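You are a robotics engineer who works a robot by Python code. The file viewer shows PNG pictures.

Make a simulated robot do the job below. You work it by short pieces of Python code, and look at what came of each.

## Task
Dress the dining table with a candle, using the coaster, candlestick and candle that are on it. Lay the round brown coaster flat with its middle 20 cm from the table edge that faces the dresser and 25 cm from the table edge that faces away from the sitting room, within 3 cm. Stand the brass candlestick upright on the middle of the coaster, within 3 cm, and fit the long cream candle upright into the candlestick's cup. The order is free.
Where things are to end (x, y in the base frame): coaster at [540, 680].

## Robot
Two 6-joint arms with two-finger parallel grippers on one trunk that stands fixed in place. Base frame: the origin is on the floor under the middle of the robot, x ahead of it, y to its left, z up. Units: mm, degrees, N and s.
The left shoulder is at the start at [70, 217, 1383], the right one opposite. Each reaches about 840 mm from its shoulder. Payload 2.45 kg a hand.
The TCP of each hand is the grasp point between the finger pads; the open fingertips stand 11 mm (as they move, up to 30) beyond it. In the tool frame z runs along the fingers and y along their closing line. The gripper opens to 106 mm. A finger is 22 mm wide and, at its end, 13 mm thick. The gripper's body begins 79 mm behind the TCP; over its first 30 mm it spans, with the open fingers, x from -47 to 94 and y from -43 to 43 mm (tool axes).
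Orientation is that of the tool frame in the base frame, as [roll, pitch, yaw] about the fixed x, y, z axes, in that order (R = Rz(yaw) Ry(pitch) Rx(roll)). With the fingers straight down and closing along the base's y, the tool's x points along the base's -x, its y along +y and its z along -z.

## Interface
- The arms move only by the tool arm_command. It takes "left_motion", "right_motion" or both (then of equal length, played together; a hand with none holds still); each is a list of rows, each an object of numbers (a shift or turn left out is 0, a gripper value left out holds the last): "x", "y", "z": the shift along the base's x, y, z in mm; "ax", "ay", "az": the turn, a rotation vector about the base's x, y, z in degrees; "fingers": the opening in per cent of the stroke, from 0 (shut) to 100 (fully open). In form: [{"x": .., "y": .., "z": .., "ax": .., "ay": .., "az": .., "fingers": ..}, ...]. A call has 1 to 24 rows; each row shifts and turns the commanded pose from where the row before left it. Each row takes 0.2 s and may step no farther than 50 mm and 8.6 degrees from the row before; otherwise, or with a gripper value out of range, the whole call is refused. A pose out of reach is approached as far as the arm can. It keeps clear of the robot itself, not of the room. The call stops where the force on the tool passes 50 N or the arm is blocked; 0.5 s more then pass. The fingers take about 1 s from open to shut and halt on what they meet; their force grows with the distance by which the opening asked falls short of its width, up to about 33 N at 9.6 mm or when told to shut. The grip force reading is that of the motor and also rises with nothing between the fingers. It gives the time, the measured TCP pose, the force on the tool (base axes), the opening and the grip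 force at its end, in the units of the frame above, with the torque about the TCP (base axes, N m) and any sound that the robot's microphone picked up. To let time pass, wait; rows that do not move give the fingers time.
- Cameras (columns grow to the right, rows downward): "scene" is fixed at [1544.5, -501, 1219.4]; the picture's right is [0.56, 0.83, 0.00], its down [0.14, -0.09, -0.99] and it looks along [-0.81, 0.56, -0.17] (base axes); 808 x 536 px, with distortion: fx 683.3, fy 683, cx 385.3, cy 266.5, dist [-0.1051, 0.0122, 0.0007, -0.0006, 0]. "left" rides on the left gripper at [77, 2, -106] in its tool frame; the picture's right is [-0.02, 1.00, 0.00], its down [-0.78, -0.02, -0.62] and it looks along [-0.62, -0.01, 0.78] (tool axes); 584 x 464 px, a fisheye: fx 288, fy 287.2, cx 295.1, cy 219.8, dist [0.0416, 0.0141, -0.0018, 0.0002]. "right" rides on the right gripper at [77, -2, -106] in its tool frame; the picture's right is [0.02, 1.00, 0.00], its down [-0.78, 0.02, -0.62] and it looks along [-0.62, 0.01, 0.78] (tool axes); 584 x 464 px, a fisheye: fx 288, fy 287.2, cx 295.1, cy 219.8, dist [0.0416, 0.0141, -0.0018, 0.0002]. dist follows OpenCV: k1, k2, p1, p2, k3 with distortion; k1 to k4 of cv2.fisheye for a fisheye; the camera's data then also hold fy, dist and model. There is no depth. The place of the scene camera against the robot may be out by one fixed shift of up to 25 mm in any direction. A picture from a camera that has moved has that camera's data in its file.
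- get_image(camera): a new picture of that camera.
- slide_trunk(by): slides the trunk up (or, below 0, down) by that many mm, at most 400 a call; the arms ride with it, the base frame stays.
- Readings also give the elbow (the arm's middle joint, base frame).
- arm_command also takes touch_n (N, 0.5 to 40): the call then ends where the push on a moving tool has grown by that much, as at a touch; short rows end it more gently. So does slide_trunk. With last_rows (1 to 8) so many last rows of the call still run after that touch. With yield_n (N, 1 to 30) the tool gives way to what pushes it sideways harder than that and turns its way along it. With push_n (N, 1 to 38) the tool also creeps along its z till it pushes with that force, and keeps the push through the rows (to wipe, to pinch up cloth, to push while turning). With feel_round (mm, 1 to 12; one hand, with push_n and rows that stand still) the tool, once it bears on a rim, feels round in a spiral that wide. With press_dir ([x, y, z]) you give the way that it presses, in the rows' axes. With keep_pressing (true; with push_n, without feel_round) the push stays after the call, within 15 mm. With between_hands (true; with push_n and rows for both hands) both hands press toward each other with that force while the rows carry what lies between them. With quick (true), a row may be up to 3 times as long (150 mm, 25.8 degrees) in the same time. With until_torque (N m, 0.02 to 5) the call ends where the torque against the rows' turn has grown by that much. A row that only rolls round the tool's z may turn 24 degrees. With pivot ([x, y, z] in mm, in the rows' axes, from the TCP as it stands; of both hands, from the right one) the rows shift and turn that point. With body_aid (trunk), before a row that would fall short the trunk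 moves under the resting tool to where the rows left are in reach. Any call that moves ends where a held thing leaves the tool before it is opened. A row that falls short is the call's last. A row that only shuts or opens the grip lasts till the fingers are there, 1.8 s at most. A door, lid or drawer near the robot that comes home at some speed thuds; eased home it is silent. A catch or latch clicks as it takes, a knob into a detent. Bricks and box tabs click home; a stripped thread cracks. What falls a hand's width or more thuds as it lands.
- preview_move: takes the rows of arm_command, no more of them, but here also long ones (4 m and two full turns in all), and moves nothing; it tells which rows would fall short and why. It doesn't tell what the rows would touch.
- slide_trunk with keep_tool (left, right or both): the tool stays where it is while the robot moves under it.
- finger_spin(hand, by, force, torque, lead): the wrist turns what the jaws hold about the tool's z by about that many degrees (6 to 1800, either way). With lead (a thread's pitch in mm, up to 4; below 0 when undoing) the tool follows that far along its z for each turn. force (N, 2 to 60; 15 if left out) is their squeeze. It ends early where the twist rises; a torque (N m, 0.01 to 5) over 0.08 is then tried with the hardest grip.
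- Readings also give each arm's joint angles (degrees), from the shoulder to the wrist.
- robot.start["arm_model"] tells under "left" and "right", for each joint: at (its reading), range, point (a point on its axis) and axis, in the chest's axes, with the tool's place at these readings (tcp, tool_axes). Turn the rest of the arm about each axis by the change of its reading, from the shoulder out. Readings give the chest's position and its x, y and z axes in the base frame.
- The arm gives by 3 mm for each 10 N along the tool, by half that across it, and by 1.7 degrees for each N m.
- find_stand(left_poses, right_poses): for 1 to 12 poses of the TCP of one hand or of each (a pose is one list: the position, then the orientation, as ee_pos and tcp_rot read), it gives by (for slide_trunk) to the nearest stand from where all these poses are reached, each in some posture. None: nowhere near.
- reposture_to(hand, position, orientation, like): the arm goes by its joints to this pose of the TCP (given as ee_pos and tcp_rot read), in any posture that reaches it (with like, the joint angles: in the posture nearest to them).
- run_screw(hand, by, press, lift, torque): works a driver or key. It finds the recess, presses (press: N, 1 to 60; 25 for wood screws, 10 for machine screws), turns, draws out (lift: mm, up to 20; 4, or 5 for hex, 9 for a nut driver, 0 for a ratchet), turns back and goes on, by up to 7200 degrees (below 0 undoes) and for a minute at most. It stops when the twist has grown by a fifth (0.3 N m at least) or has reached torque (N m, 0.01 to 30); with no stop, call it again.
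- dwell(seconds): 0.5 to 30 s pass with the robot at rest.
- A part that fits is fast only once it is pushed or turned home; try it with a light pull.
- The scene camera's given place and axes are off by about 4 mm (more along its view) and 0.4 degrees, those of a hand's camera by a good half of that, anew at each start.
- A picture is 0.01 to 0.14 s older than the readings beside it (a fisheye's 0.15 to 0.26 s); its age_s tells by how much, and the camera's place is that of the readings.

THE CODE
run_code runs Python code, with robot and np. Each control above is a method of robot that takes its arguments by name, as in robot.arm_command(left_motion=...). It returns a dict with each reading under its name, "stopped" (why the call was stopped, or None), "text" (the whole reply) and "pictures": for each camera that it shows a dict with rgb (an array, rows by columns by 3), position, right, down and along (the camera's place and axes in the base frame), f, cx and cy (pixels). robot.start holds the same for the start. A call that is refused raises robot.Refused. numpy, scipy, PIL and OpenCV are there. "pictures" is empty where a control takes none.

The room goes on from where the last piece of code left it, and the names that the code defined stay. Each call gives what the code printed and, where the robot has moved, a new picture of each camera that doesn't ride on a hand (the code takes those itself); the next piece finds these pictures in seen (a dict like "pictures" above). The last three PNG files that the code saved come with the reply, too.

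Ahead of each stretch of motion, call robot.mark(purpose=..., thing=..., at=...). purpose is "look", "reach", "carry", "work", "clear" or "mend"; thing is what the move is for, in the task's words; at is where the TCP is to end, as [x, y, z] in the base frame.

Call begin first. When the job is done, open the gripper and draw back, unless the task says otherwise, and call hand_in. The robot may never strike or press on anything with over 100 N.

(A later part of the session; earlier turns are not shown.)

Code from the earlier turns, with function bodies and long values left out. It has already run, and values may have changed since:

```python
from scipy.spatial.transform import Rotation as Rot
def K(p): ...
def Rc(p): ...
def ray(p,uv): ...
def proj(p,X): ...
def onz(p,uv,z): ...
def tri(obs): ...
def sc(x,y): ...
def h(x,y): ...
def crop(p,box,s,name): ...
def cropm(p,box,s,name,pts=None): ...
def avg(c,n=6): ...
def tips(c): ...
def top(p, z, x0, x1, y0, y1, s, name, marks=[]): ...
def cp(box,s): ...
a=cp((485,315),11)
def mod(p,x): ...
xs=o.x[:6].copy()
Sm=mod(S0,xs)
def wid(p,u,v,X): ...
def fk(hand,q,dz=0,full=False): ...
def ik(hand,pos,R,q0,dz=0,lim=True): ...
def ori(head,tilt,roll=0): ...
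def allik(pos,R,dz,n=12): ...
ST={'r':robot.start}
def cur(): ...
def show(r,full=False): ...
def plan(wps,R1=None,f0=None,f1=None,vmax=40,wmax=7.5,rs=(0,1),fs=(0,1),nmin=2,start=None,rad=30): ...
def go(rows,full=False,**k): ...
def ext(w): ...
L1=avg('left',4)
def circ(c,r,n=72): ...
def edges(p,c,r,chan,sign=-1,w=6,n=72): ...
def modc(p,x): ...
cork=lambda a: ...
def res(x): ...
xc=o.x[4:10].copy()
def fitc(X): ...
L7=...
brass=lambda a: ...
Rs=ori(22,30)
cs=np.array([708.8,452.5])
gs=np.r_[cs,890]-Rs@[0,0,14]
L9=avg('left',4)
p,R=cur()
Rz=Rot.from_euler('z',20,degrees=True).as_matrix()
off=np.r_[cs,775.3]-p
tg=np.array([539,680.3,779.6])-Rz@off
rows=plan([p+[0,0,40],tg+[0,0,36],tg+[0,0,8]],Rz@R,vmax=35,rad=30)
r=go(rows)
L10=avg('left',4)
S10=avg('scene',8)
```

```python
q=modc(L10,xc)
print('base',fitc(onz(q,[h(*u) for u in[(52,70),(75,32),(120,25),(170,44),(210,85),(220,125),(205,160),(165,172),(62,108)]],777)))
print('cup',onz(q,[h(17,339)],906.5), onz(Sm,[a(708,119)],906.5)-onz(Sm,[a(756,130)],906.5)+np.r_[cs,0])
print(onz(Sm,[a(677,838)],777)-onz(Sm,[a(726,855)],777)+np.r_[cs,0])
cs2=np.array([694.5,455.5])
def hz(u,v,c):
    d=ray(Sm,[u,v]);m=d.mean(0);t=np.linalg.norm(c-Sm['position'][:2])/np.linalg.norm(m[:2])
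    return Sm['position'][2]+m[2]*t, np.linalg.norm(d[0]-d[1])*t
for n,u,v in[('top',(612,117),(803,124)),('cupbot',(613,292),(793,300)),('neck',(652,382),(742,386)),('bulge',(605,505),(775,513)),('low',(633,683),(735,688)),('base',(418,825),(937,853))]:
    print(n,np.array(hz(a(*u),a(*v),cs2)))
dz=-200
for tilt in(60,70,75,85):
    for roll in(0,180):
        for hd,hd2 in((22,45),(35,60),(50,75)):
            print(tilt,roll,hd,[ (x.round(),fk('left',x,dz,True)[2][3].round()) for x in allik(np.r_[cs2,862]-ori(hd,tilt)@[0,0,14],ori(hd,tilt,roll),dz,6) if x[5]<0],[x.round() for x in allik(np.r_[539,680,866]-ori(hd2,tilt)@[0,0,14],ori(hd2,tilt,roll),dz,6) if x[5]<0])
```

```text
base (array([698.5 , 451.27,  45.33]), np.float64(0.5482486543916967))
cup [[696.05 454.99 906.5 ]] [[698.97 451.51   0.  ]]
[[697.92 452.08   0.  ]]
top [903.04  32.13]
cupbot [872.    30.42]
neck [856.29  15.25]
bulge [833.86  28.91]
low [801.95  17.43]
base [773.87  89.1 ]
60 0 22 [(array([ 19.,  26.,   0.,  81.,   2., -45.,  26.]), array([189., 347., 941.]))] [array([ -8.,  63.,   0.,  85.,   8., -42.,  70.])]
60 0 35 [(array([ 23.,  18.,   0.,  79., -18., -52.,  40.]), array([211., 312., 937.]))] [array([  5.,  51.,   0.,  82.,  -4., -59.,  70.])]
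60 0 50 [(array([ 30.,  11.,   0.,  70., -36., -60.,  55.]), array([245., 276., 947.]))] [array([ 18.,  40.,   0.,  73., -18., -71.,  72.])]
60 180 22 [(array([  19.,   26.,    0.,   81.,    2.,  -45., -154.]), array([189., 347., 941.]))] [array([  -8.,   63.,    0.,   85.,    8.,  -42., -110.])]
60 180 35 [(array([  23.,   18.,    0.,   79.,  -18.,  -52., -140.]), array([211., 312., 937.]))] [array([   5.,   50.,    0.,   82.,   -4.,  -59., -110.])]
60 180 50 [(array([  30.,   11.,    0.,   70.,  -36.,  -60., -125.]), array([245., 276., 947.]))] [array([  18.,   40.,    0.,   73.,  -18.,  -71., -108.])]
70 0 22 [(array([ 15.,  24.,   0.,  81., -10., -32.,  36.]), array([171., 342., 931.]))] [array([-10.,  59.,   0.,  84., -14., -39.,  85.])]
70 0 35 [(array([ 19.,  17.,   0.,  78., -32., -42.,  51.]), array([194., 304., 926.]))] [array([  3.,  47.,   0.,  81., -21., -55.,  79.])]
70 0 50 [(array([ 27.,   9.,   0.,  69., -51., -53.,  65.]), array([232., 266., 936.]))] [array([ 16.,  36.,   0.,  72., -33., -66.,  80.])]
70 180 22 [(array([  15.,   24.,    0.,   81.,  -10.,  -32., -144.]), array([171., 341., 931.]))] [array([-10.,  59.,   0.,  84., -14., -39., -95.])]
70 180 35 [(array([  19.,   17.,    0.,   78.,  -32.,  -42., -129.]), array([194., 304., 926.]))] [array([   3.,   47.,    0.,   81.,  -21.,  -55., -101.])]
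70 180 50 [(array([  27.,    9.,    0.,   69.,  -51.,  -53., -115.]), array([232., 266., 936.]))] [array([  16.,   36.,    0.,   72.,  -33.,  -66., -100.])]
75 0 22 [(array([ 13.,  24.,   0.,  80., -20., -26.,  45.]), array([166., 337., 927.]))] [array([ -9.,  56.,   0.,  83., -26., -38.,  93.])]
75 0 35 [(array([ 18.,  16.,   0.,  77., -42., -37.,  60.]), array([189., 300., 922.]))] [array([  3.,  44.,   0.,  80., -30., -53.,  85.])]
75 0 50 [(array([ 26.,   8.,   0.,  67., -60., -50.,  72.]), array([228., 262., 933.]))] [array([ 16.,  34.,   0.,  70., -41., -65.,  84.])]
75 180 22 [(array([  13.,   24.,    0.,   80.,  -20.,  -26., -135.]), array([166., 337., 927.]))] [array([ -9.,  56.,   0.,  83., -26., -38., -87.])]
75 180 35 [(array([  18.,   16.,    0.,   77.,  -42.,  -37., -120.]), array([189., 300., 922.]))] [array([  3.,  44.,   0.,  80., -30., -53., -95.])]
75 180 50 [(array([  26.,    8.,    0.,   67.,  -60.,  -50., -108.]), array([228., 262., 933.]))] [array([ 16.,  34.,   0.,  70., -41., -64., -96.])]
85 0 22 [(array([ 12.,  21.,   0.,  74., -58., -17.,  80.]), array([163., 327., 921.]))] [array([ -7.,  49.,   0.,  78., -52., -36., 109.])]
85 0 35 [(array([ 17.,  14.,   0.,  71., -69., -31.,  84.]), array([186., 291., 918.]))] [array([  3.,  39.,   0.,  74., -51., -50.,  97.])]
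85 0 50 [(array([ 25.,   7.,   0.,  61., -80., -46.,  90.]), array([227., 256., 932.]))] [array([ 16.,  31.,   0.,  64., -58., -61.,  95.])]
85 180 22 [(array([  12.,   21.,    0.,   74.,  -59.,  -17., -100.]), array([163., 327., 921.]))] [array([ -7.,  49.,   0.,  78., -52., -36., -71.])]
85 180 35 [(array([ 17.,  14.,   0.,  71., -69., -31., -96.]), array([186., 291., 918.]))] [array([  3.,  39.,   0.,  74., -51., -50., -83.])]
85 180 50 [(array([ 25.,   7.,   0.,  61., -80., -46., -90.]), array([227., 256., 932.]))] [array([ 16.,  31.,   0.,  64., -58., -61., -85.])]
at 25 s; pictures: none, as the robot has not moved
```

```python
cs2=np.array([698.3,451.7])
Rs=ori(18,72)
gs=np.r_[cs2,856.3]-Rs@[0,0,12]
rows=plan([gs-Rs@[0,0,85]+[0,0,3],gs],Rs,20,60,vmax=35,rs=(0,.7),fs=(0,.5),rad=35)
def sim(rows,dz=-200,pr=True):
    p,R=cur();q=np.array(ST['r']['left_joint angles']);out=[]
    for w in rows:
        p=p+[w.get(k,0) for k in 'xyz'];R=Rot.from_rotvec([w.get(k,0) for k in('ax','ay','az')],degrees=True).as_matrix()@R
        q,e=ik('left',p,R,q,dz);pts=fk('left',q,dz,True)[2];out.append((p,R,q,pts))
        if pr:print(p.round(),q.round(),round(e,1),'elbow',pts[3].round(),'cam',(p+R@[105,0,-118]).round())
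    return out
o=sim(rows)
for p,R,q,_ in o: print((R.T@(np.r_[cs2,856.3]-p)).round(),(R.T@(np.r_[cs2,900]-p)).round())
print(robot.preview_move(left_motion=rows)['text'])
```

```text
[573. 618. 942.] [ 28.  54.   0.  74.  38. -79.  22.] 0.0 elbow [ 182.  460. 1045.] cam [450. 530. 988.]
[576. 601. 937.] [ 22.  56.   0.  80.  39. -74.  26.] 0.0 elbow [ 164.  465. 1042.] cam [449. 515. 974.]
[581. 573. 930.] [ 14.  58.   0.  88.  37. -66.  33.] 0.0 elbow [ 140.  470. 1038.] cam [448. 492. 949.]
[587. 545. 922.] [  7.  58.   0.  95.  32. -59.  39.] 0.0 elbow [ 123.  470. 1031.] cam [448. 469. 925.]
[592. 517. 915.] [  3.  55.   0.  99.  23. -53.  43.] 0.0 elbow [ 111.  462. 1016.] cam [451. 448. 900.]
[598. 489. 907.] [ -0.  50.   0. 102.  13. -48.  46.] 0.0 elbow [102. 446. 994.] cam [456. 427. 875.]
[603. 461. 899.] [ -2.  43.   0. 103.   2. -42.  47.] 0.0 elbow [ 95. 423. 968.] cam [463. 408. 851.]
[614. 436. 890.] [ -2.  35.   0. 101.  -8. -35.  46.] 0.0 elbow [ 95. 391. 942.] cam [477. 391. 827.]
[640. 433. 878.] [  4.  30.   0.  94.  -8. -32.  40.] 0.0 elbow [120. 366. 929.] cam [502. 388. 815.]
[666. 441. 868.] [ 10.  27.   0.  86.  -7. -29.  35.] 0.0 elbow [147. 353. 929.] cam [529. 397. 805.]
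[682. 446. 862.] [ 13.  26.   0.  80.  -6. -26.  33.] 0.0 elbow [164. 347. 931.] cam [545. 402. 799.]
[687. 448. 860.] [ 14.  25.   0.  78.  -6. -25.  32.] 0.0 elbow [170. 345. 932.] cam [550. 403. 797.]
[  42. -207.   77.] [  19. -208.   40.]
[  35. -191.   79.] [  10. -192.   43.]
[  24. -162.   82.] [  -4. -164.   50.]
[  16. -133.   86.] [ -16. -135.   57.]
[  10. -103.   90.] [ -25. -105.   64.]
[  7. -73.  94.] [-31. -74.  72.]
[  6. -41.  96.] [-34. -42.  79.]
[  6. -11.  91.] [-36. -11.  78.]
[ 2. -0. 65.] [-40.  -0.  52.]
[ 1. -0. 36.] [-41.  -0.  22.]
[ 0. -0. 18.] [-41.   0.   4.]
[-0. -0. 12.] [-42.   0.  -2.]
every row is in reach
at 25 s; pictures: scene
```

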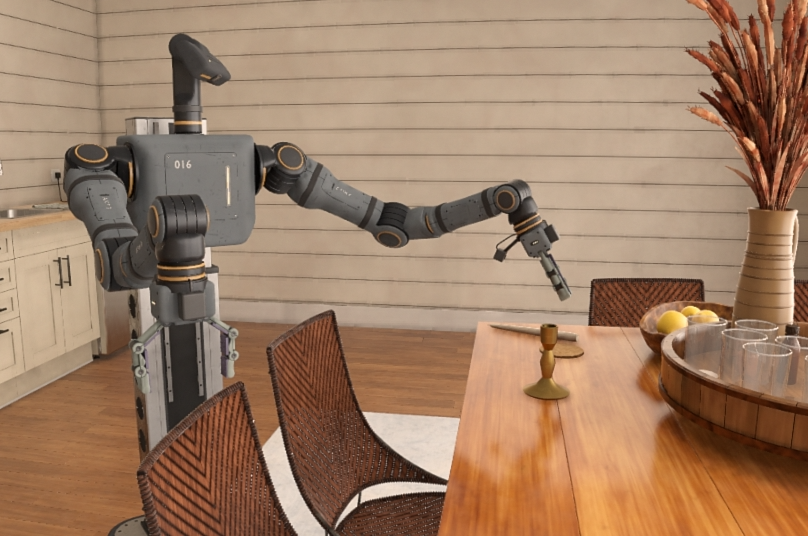

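```python
robot.mark(purpose='mend',thing='candlestick',at=gs.tolist())
r=go(rows)
L11=avg('left',4)
cropm(modc(L11,xc),(150,0,440,400),2,'a.png',np.r_[circ([*cs2,859],8,8),circ([*cs2,875],16.5,12),circ([*cs2,777],45,24)])
cropm(mod(avg('scene'),xs),(440,290,600,410),7,'c.png')
```

```text
{'stopped': None, 'time': 28.7, 'left_ee_pos': [686.9, 449.1, 859.8], 'left_tcp_rot': [179.6, 71.9, -162.5], 'left_wrist_force': [-0.7, -0.2, -0.3], 'left_torque': [0.0, -0.02, 0.03], 'left_width': 63.8, 'left_grip_force': 0.1, 'left_joint angles': [14.6, 25.1, 0.0, 78.1, -6.1, -25.1, 31.9], "left joints allow a turn about the tool's z of": [200.0, -140.0]}
at 29 s; pictures: scene, a.png, c.png
```

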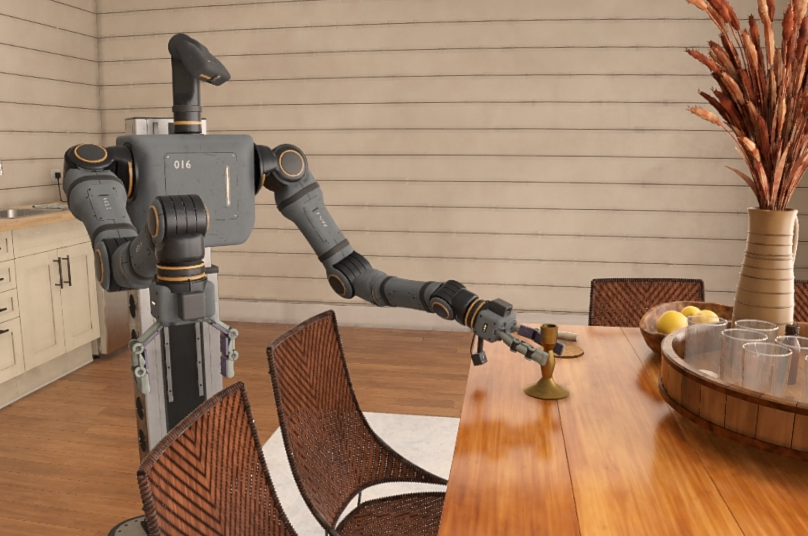

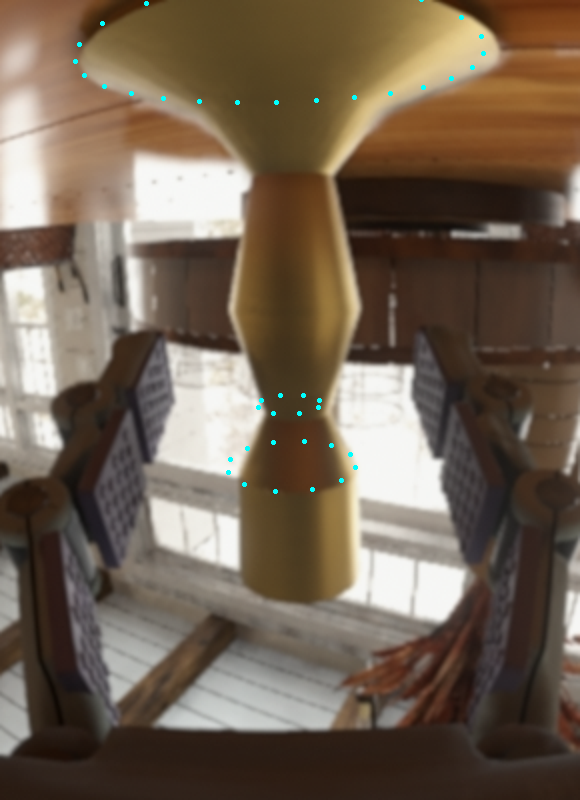

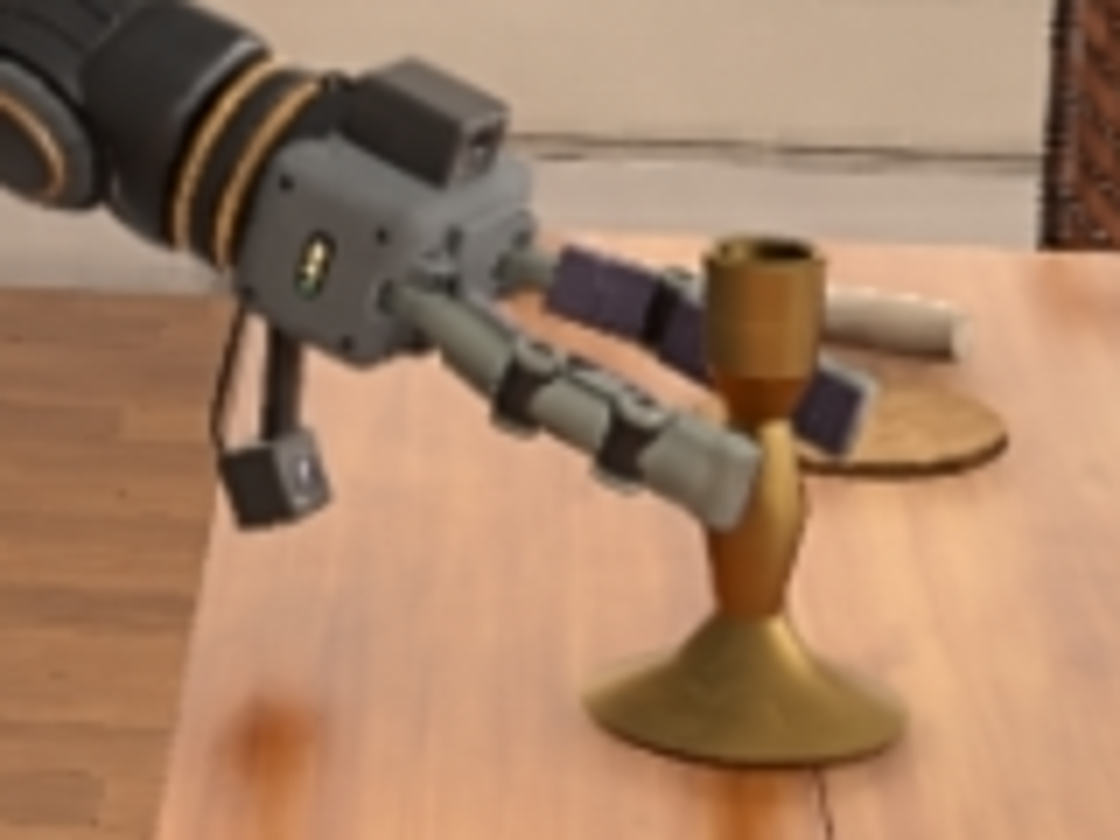

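```python
r=go([{'x':-.4,'y':1.2,'z':1,'fingers':40},{'fingers':0},{},{}])
pg,Rg=cur()
L12=avg('left',4)
crop(L12,(150,0,440,400),2,'a.png')
if 14<r['left_width']<28:
    robot.mark(purpose='carry',thing='candlestick',at=[530,672,865])
    r=go([{'z':3},{'z':6},{'z':6},{'z':3},{},{}])
    L13=avg('left',4)
    crop(L13,(150,0,440,400),2,'b.png')
cropm(mod(avg('scene'),xs),(440,290,600,410),7,'c.png')
```

```text
{'stopped': None, 'time': 30.6, 'left_ee_pos': [687.8, 450.6, 860.4], 'left_tcp_rot': [179.5, 71.8, -162.5], 'left_wrist_force': [-0.9, -0.1, 0.6], 'left_mean force': [-0.75, -0.1, 0.06], 'left_torque': [0.05, 0.04, 0.02], 'left_width': 23.7, 'left_grip_force': 33.3, 'left_joint angles': [14.7, 25.4, 0.0, 78.1, -5.3, -25.4, 31.3], "left joints allow a turn about the tool's z of": [200.0, -140.0]}
{'stopped': None, 'time': 32.6, 'left_ee_pos': [687.9, 448.9, 878.9], 'left_tcp_rot': [-179.6, 72.1, -161.7], 'left_wrist_force': [-0.5, -0.1, -3.9], 'left_mean force': [-0.25, 0.16, -4.22], 'left_torque': [-0.02, 0.04, 0.01], 'left_width': 23.7, 'left_grip_force': 33.0, 'left_joint angles': [14.6, 26.6, 0.0, 81.3, -3.6, -28.1, 31.0], "left joints allow a turn about the tool's z of": [200.0, -140.0]}
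at 33 s; pictures: scene, a.png, b.png, c.png
```

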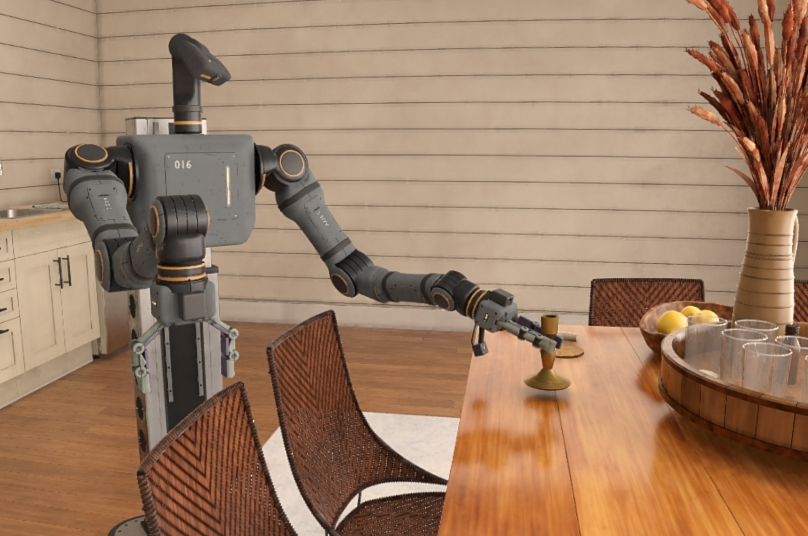

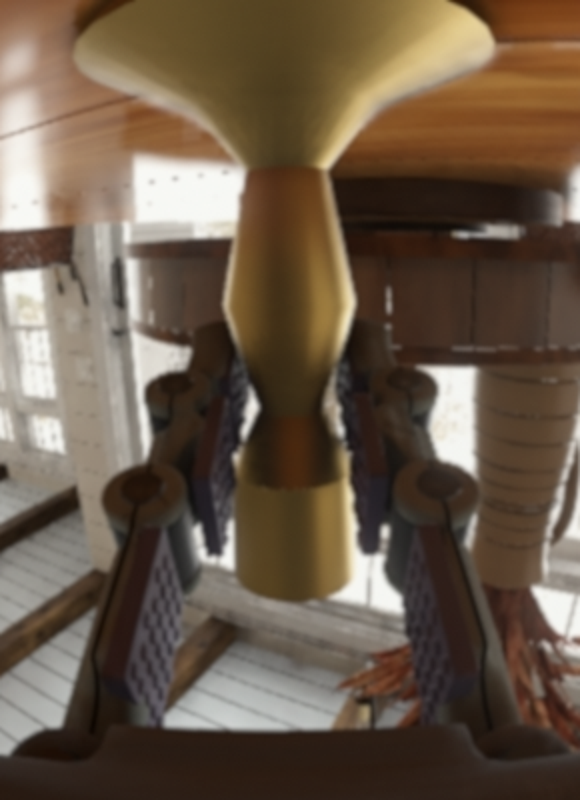

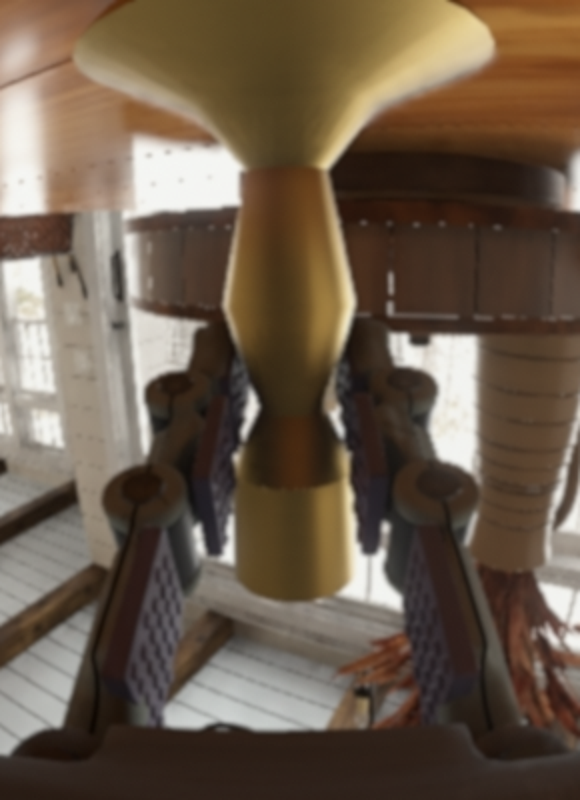

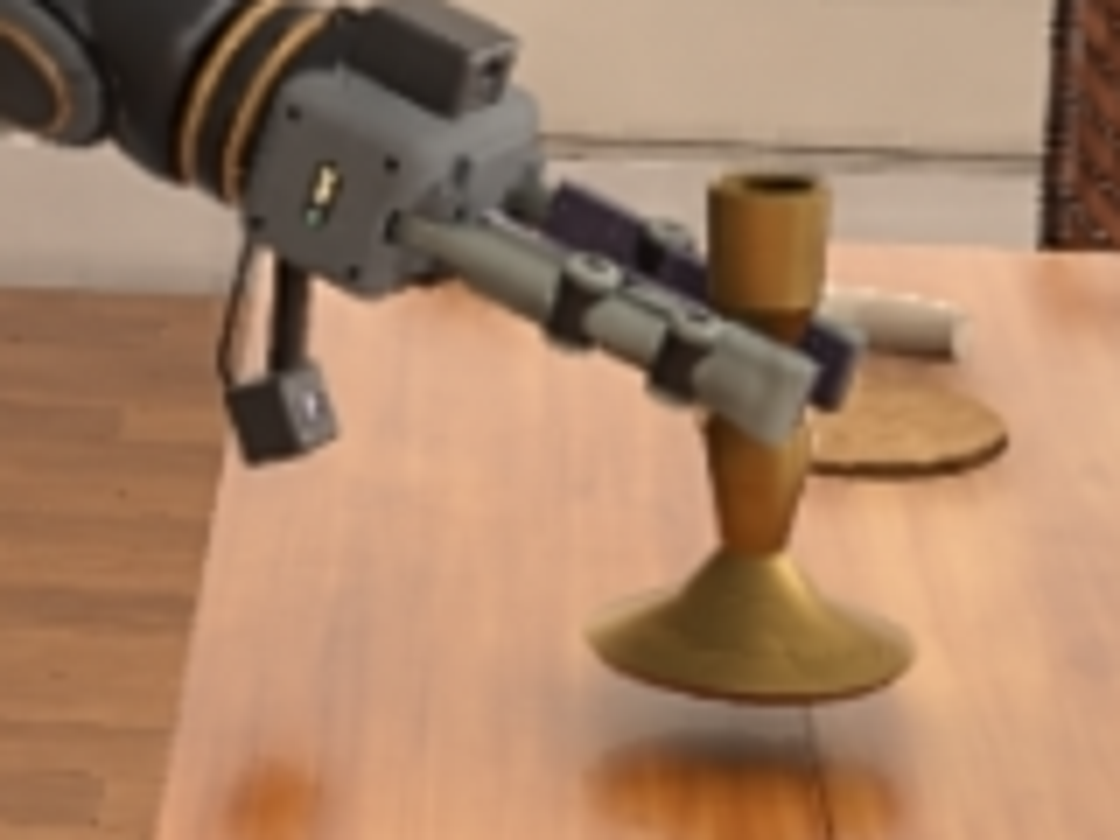

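```python
cs2=np.array([698.2,453.2])
Rz=Rot.from_euler('z',30,degrees=True).as_matrix()
off=np.r_[cs2,775.3]-pg; base_t=Rg.T@off; cup_t=Rg.T@(np.r_[cs2,906.5]-pg)
tg=np.array([539.2,680.5,779.6])-Rz@off
rows=plan([tg+[0,0,17],tg+[0,0,7]],Rz@Rg,vmax=24,rad=10)
pv=robot.preview_move(left_motion=rows)['text'];print(tg,len(rows),pv)
o=sim(rows)
assert 'every row' in pv
robot.mark(purpose='carry',thing='candlestick',at=tg.tolist())
r=go(rows)
p,R=cur();print(p+R@base_t,p+R@cup_t)
L14=avg('left',4)
cropm(modc(L14,xc),(130,0,460,330),3,'a.png',np.r_[circ([539,680.3,779.6],50,24)])
cropm(mod(avg('scene'),xs),(480,260,620,380),8,'c.png')
```

```text
[531.49 673.05 864.7 ] 15 every row is in reach
[685. 453. 879.] [ 14.  27.   0.  81.  -4. -28.  32.] 0.0 elbow [168. 353. 935.] cam [548. 407. 815.]
[678. 464. 879.] [ 13.  28.   0.  82.  -6. -29.  35.] 0.0 elbow [162. 359. 937.] cam [542. 414. 815.]
[665. 482. 879.] [ 11.  31.   0.  84.  -8. -30.  40.] 0.0 elbow [152. 371. 940.] cam [531. 427. 816.]
[652. 500. 880.] [  9.  33.   0.  85. -10. -31.  45.] 0.0 elbow [142. 382. 945.] cam [521. 440. 816.]
[639. 518. 880.] [  7.  36.   0.  86. -12. -32.  50.] 0.0 elbow [133. 393. 950.] cam [511. 453. 816.]
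[627. 537. 880.] [  5.  39.   0.  86. -13. -34.  55.] 0.0 elbow [125. 404. 957.] cam [501. 466. 817.]
[614. 555. 880.] [  3.  41.   0.  87. -14. -35.  60.] 0.0 elbow [117. 415. 964.] cam [491. 479. 817.]
[601. 573. 880.] [  2.  44.   0.  87. -15. -36.  64.] 0.0 elbow [109. 425. 972.] cam [481. 492. 817.]
[588. 591. 881.] [ -0.  47.   0.  87. -16. -37.  69.] 0.0 elbow [102. 435. 981.] cam [472. 505. 818.]
[576. 610. 881.] [ -2.  49.   0.  87. -16. -38.  73.] 0.0 elbow [ 96. 444. 991.] cam [463. 519. 818.]
[563. 628. 881.] [ -4.  52.   0.  87. -16. -39.  77.] 0.0 elbow [  91.  453. 1001.] cam [454. 532. 818.]
[550. 646. 881.] [ -6.  55.   0.  86. -16. -40.  81.] 0.0 elbow [  86.  461. 1011.] cam [445. 546. 818.]
[537. 664. 882.] [ -7.  57.   0.  85. -16. -41.  84.] 0.0 elbow [  82.  468. 1021.] cam [437. 560. 819.]
[531. 673. 876.] [ -7.  57.   0.  84. -17. -42.  86.] 0.0 elbow [  82.  467. 1020.] cam [433. 566. 813.]
[531. 673. 872.] [ -7.  55.   0.  83. -18. -42.  85.] 0.0 elbow [  84.  464. 1014.] cam [434. 566. 809.]
{'stopped': None, 'time': 36.2, 'left_ee_pos': [531.9, 674.9, 871.1], 'left_tcp_rot': [179.1, 71.9, -132.9], 'left_wrist_force': [-0.4, 0.3, -4.7], 'left_torque': [-0.06, 0.03, 0.0], 'left_width': 23.7, 'left_grip_force': 32.3, 'left_joint angles': [-6.3, 55.3, 0.0, 82.7, -18.6, -41.2, 85.3], "left joints allow a turn about the tool's z of": [250.0, -80.0]}
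[539.57 682.58 786.02] [539.63 682.22 917.22]
at 36 s; pictures: scene, a.png, c.png
```

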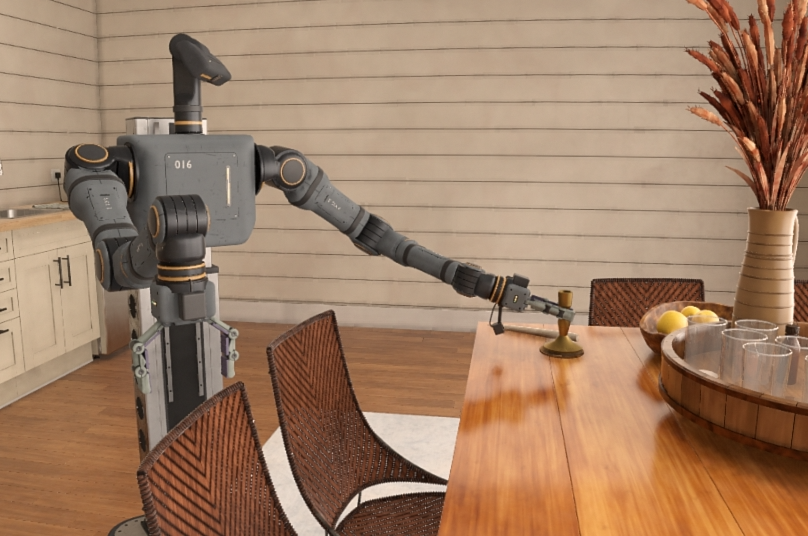

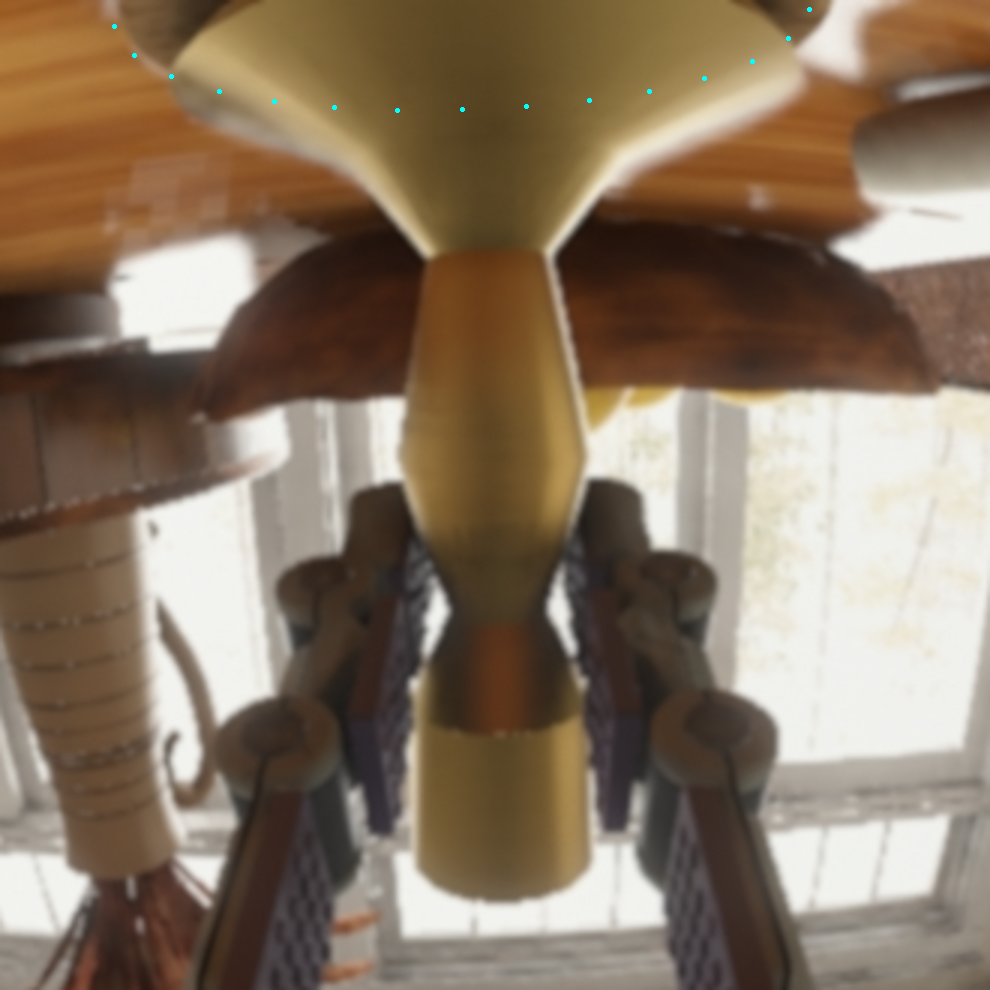

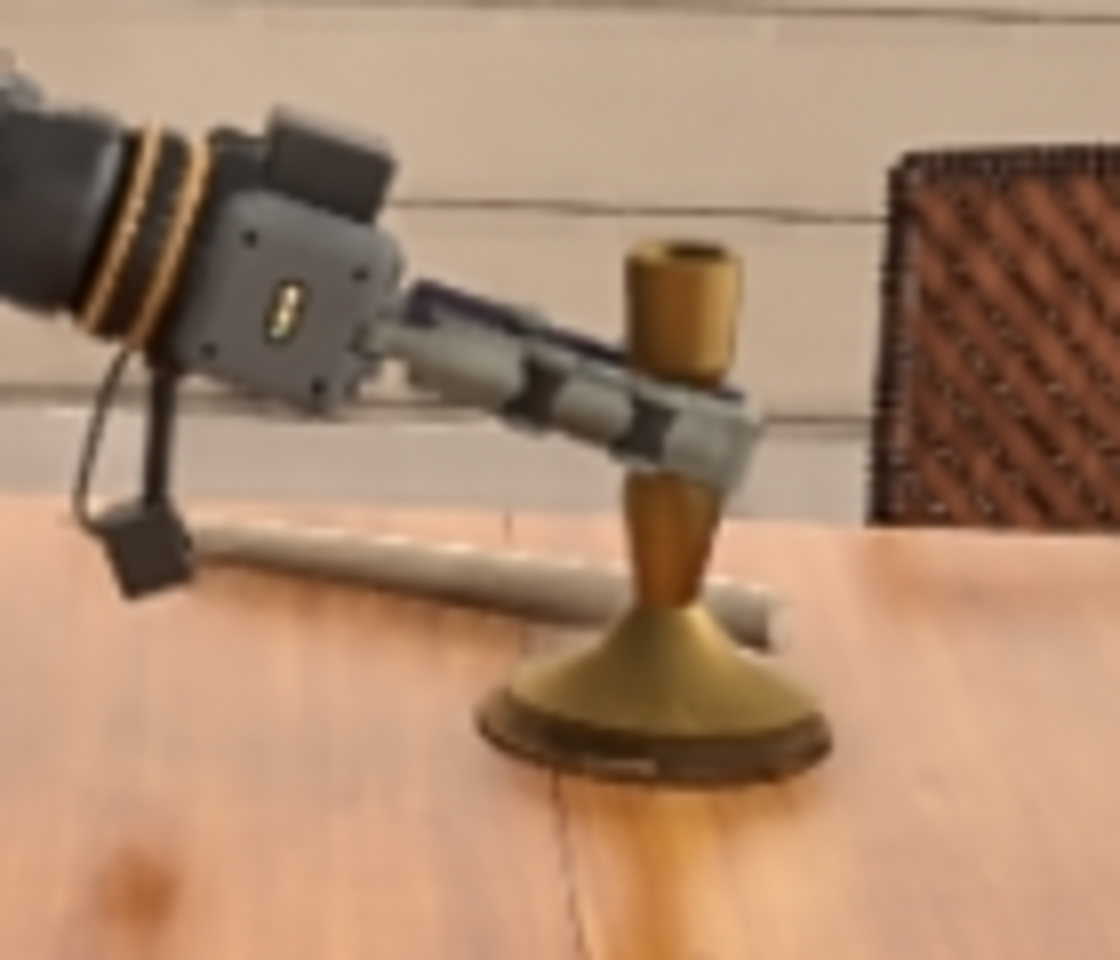

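```python
r=go([{'x':-.5,'y':-1,'z':-1.5}]*2+[{'z':-1}]*9,touch_n=5.5)
p,R=cur();print(p+R@base_t,p+R@cup_t)
cropm(mod(avg('scene'),xs),(480,260,620,380),8,'c.png')
# candle measure from earlier pictures
for n,P_ in (('a',L1),('b',L7)):
    top(modc(P_,xc),785,250,550,660,820,3.3,n+'.png')
```

```text
{'stopped': "stopped in row 8 (left hand): the force on the tool changed by as much as was asked; the commanded pose now lies on the row's line, as far along as the tool got", 'time': 38.3, 'left_ee_pos': [530.0, 673.3, 866.7], 'left_tcp_rot': [179.0, 71.9, -133.1], 'left_wrist_force': [-0.7, 0.5, -1.2], 'left_torque': [-0.03, 0.02, 0.02], 'left_width': 23.7, 'left_grip_force': 32.6, 'left_joint angles': [-6.3, 54.5, 0.0, 82.3, -19.5, -40.9, 85.5], "left joints allow a turn about the tool's z of": [250.0, -80.0]}
[537.65 681.   781.62] [537.76 680.59 912.82]
at 38 s; pictures: scene, c.png, a.png, b.png
```

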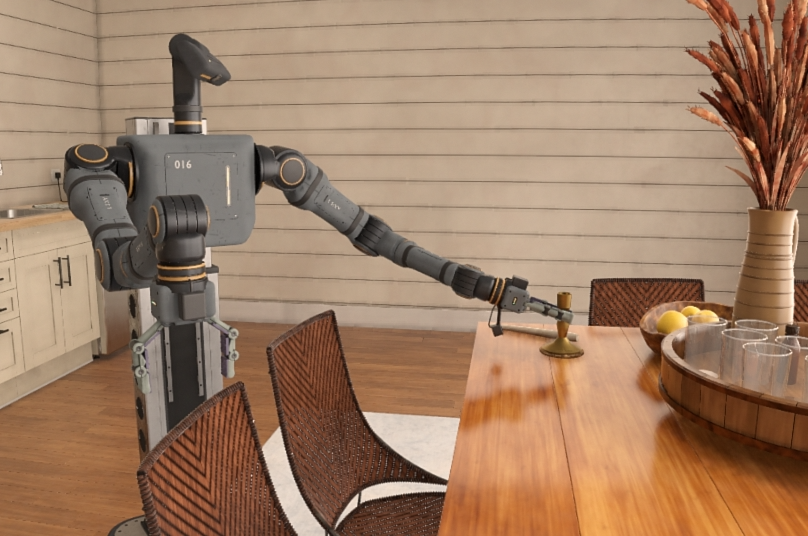

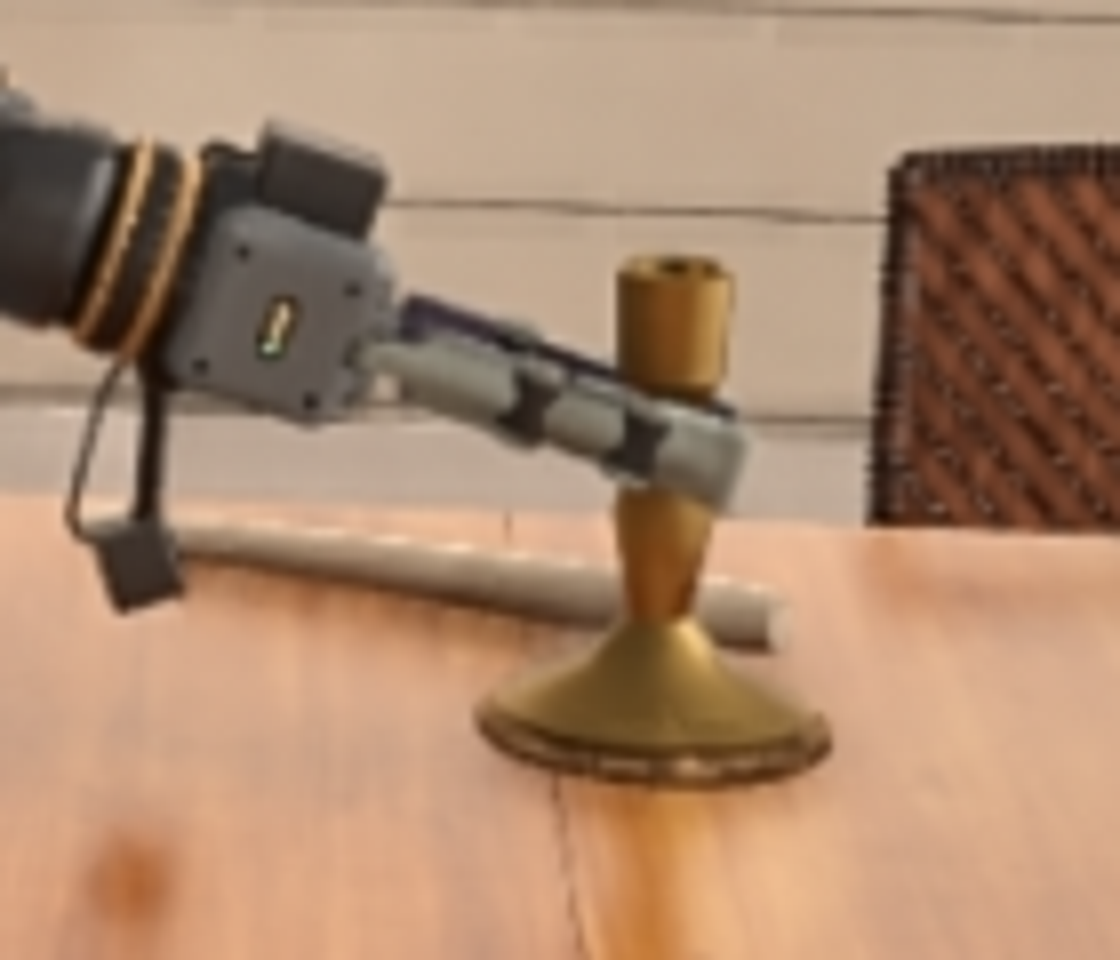

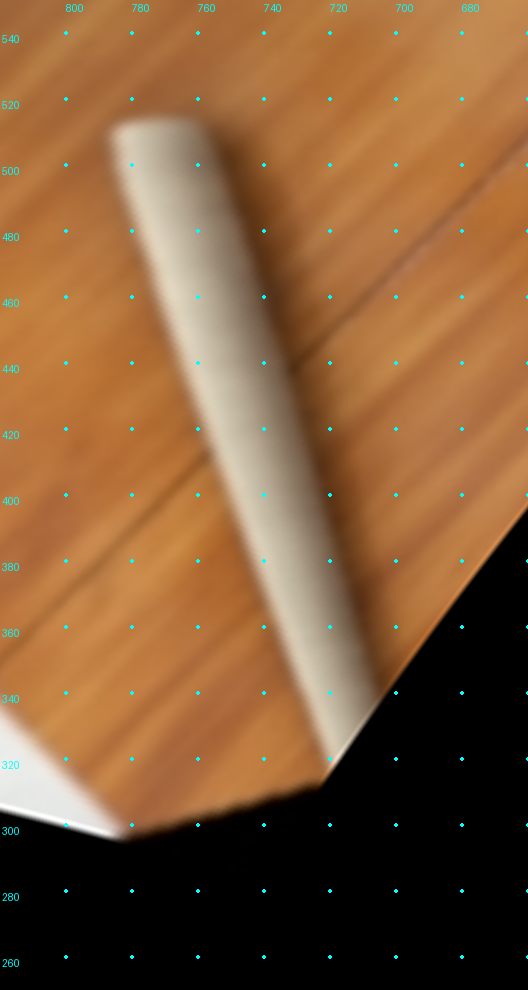

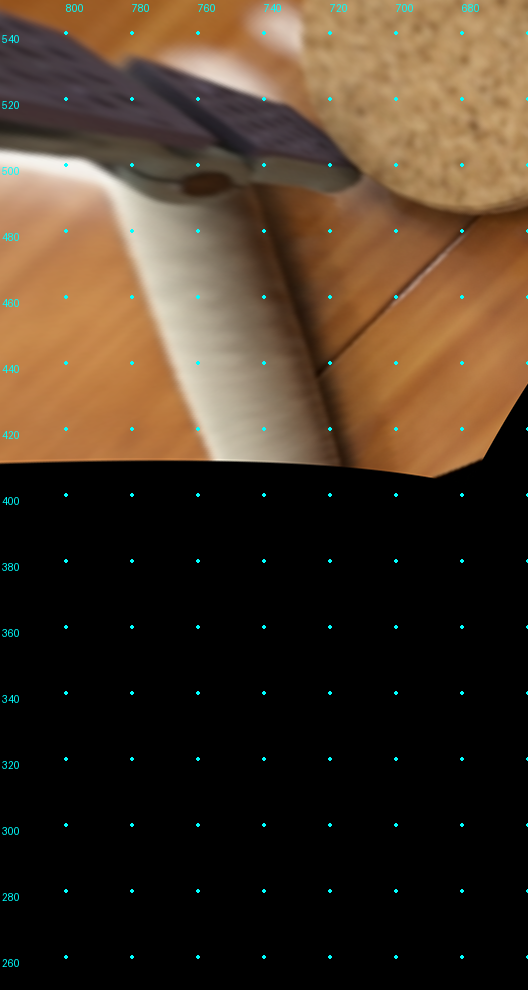

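```python
p,R=cur();CUP=p+R@cup_t
Rk=ori(18.3,15)
ck=np.array([425.5,743,785.3])
gk=ck-Rk@[0,0,23.3]
pre=gk+[-6,-2,42]
rows=plan([p-R@[0,0,70],pre+[-5,-12,18],pre],Rk,52,42,vmax=35,wmax=8,rs=(.2,.95),fs=(.5,1),rad=28)
print(gk,len(rows),robot.preview_move(left_motion=rows+[{'x':6,'y':2,'z':-45}])['text'])
o=sim(rows)
for p_,R_,q,_ in o: print((R_.T@(np.r_[CUP[:2],862]-p_)).round(),(R_.T@(np.r_[CUP[:2],905]-p_)).round())
```

```text
[419.77 741.11 807.81] 13 left hand would fall short: row 5, 6, 7, 8, 9, 10, 11 (row 5: the arm can't take that pose from this posture; short by 16.0 mm and 6.0 degrees; another posture of the arm reaches the last pose; with body_aid the robot looks for a place from which the rows are in reach)
[528. 671. 868.] [ -8.  56.   0.  84. -19. -42.  87.] 0.0 elbow [  80.  464. 1015.] cam [430. 563. 805.]
[520. 662. 872.] [-11.  58.   0.  87. -19. -44.  89.] 0.0 elbow [  72.  471. 1025.] cam [423. 555. 808.]
[508. 649. 878.] [-17.  63.   0.  93. -18. -48.  95.] 0.0 elbow [  62.  483. 1046.] cam [410. 542. 814.]
[494. 636. 883.] [-30.  80.   0.  99.  -7. -50. 107.] 0.0 elbow [  74.  512. 1126.] cam [388. 531. 832.]
[476. 638. 885.] [-36.  90.   0.  98.   3. -49. 108.] 20.7 elbow [  98.  516. 1168.] cam [360. 536. 853.]
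[464. 653. 883.] [-32.  90.   0.  94.  18. -43.  92.] 35.7 elbow [  99.  516. 1170.] cam [339. 556. 870.]
[452. 668. 880.] [-28.  90.   0.  86.  44. -38.  64.] 42.8 elbow [ 100.  516. 1172.] cam [322. 579. 887.]
[441. 684. 876.] [-25.  90.   0.  77.  73. -38.  31.] 40.3 elbow [ 101.  516. 1173.] cam [308. 604. 904.]
[430. 699. 873.] [-23.  90.   0.  69.  92. -43.   7.] 29.8 elbow [ 101.  516. 1174.] cam [296. 629. 920.]
[419. 714. 870.] [-23.  90.   0.  64. 101. -48.  -6.] 14.3 elbow [ 101.  516. 1174.] cam [287. 657. 935.]
[411. 730. 862.] [ -2.  78.   0.  56.  84. -65. -15.] 0.0 elbow [ 102.  509. 1121.] cam [284. 685. 944.]
[413. 737. 853.] [ 13.  70.   0.  49.  72. -73. -21.] 0.0 elbow [ 125.  498. 1092.] cam [288. 696. 940.]
[414. 739. 850.] [ 15.  69.   0.  47.  70. -73. -22.] 0.0 elbow [ 130.  496. 1089.] cam [288. 698. 937.]
[ 1. -1. 15.] [-40.  -1.   2.]
[ 1. -1. 27.] [-40.  -1.  14.]
[ 1. -1. 46.] [-40.  -1.  33.]
[-5. -1. 66.] [-44.   1.  49.]
[-17. -11.  75.] [-54.  -9.  54.]
[-30. -25.  71.] [-64. -22.  46.]
[-44. -39.  66.] [-74. -36.  36.]
[-57. -52.  60.] [-84. -49.  26.]
[-72. -65.  52.] [-94. -63.  16.]
[-86. -78.  44.] [-104.  -76.    5.]
[-99. -89.  29.] [-112.  -88.  -12.]
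[-100.  -93.   17.] [-111.  -93.  -24.]
[-99. -94.  14.] [-110.  -94.  -28.]
at 38 s; pictures: scene
```

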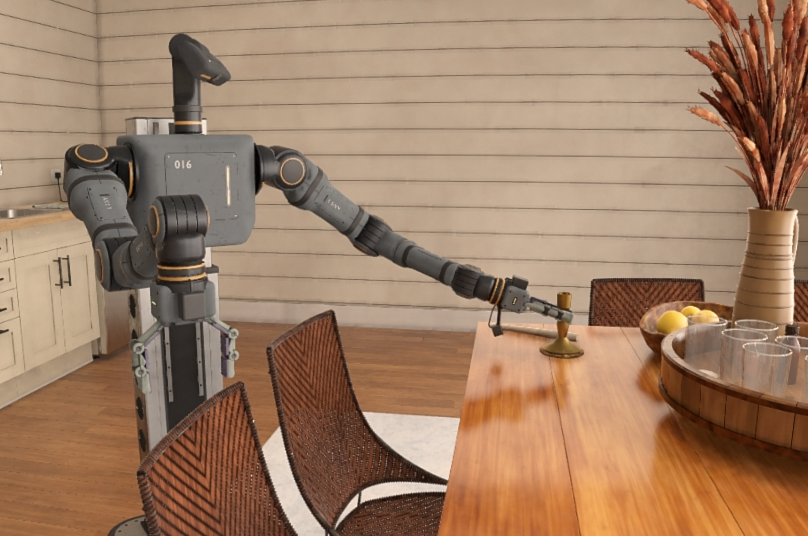

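```python
def planj(poses,seeds,f0=None,f1=None,fs=(0,1),vmax=38,wmax=8,dz=-200,start=None,blend=.35,qmax=16):
    if start is None: p0,R0_=cur();q0=np.array(ST['r']['left_joint angles'])
    else: p0,R0_,q0=start
    qs=[ik('left',p0,R0_,q0,dz)[0]]
    for (p_,R_),s in zip(poses,seeds):
        q,e=ik('left',np.array(p_,float),R_,qs[-1] if s is None else s,dz);assert e<.5,(e,q);qs.append(q)
    path=[qs[0]]
    for i in range(1,len(qs)-1):
        a_,b,c=qs[i-1:i+2];A=b+(a_-b)*blend;C=b+(c-b)*min(blend,.25)
        path+=list(np.linspace(path[-1],A,20)[1:-1])+[(1-t)**2*A+2*t*(1-t)*b+t*t*C for t in np.linspace(0,1,25)]
    path+=list(np.linspace(path[-1],qs[-1],40)[1:]);path=np.array(path)
    F=[fk('left',q,dz) for q in path]
    c=[max(np.linalg.norm(F[i+1][0]-F[i][0])/vmax,np.degrees(Rot.from_matrix(F[i+1][1]@F[i][1].T).magnitude())/wmax,np.abs(path[i+1]-path[i]).max()/qmax,1e-9) for i in range(len(F)-1)]
    s=np.r_[0,np.cumsum(c)];n=int(np.ceil(s[-1]+2));s/=s[-1]
    t=np.arange(n)+.5;v=np.minimum(1,np.minimum(t,n-t)/2);u=np.r_[0,np.cumsum(v)]/v.sum()
    Q=np.array([np.interp(u,s,path[:,k]) for k in range(7)]).T;F=[fk('left',q,dz) for q in Q];rows=[]
    for i in range(n):
        d=np.r_[F[i+1][0]-F[i][0],Rot.from_matrix(F[i+1][1]@F[i][1].T).as_rotvec(degrees=True)]
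        row=dict(zip(('x','y','z','ax','ay','az'),[round(float(x),3) for x in d]))
        if f1 is not None: row['fingers']=round(float(f0+(f1-f0)*np.clip((u[i+1]-fs[0])/(fs[1]-fs[0]),0,1)),2)
        rows.append(row)
    return rows,Q,F
def handpts(w):
    e=ext(w);pts=[]
    for sg in(-1,1):
        pts+=[[x,sg*y,z] for x in(-12,12) for y in(w/2,w/2+15) for z in np.linspace(e,e-22,4)]
        pts+=[[x,sg*y,z] for x in(-12,12) for y in(w/2,w/2+24) for z in np.linspace(e-24,-79,8)]
    pts+=[[x,y,z] for x in(-47,-20,0,27) for y in(-43,-20,0,20,43) for z in(-79,-110,-140)]
    pts+=[[x,y,z] for x in(50,75,105) for y in(-14,16) for z in(-98,-135)]
    return np.array(pts)
def stickdist(X):
    r=np.hypot(*(X[:,:2]-CUP[:2]).T)
    d1=np.hypot(np.maximum(r-17.5,0),np.maximum(X[:,2]-912,0));d2=np.hypot(np.maximum(r-48,0),np.maximum(X[:,2]-800,0))
    return np.minimum(d1,d2).min()
rows,Q,F=planj([(p-R@[0,0,70]+[0,0,-6],ori(49,65)),(pre,Rk)],[None,[15,69,0,47,70,-73,-22]],55,42,fs=(.5,1),blend=.2)
print(len(rows),robot.preview_move(left_motion=rows+[{'x':6,'y':2,'z':-45}])['text'])
for q,(p_,R_) in zip(Q,F):
    X=handpts(58)@R_.T+p_;print(p_.round(),q.round(),'stick',round(stickdist(X)),'low',round(X[:,2].min()))
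```

```text
15 every row is in reach
[530. 673. 867.] [ -7.  55.   0.  83. -19. -41.  86.] stick 11 low 797
[523. 675. 873.] [ -9.  58.   0.  85. -17. -42.  88.] stick 4 low 804
[504. 664. 888.] [-19.  69.   0.  93. -11. -48.  98.] stick 0 low 823
[487. 643. 886.] [-28.  79.   0.  99.  -2. -54. 104.] stick 17 low 831
[474. 672. 889.] [-26.  80.   0.  96.   5. -57.  94.] stick 0 low 839
[460. 704. 891.] [-22.  79.   0.  91.  12. -59.  83.] stick 11 low 849
[444. 733. 891.] [-17.  78.   0.  86.  19. -61.  70.] stick 35 low 852
[428. 754. 887.] [-13.  77.   0.  80.  26. -62.  57.] stick 55 low 845
[414. 766. 881.] [ -8.  75.   0.  75.  33. -64.  44.] stick 67 low 836
[404. 772. 873.] [ -4.  74.   0.  69.  40. -66.  31.] stick 74 low 828
[399. 771. 865.] [  0.  73.   0.  64.  47. -67.  19.] stick 79 low 821
[398. 767. 858.] [  4.  72.   0.  60.  53. -69.   8.] stick 78 low 817
[400. 759. 853.] [  8.  71.   0.  55.  59. -70.  -3.] stick 71 low 816
[406. 749. 850.] [ 12.  70.   0.  51.  65. -72. -13.] stick 62 low 817
[412. 742. 850.] [ 14.  69.   0.  48.  69. -73. -20.] stick 56 low 819
[414. 739. 850.] [ 15.  69.   0.  47.  70. -73. -22.] stick 54 low 820
at 38 s; pictures: scene
```

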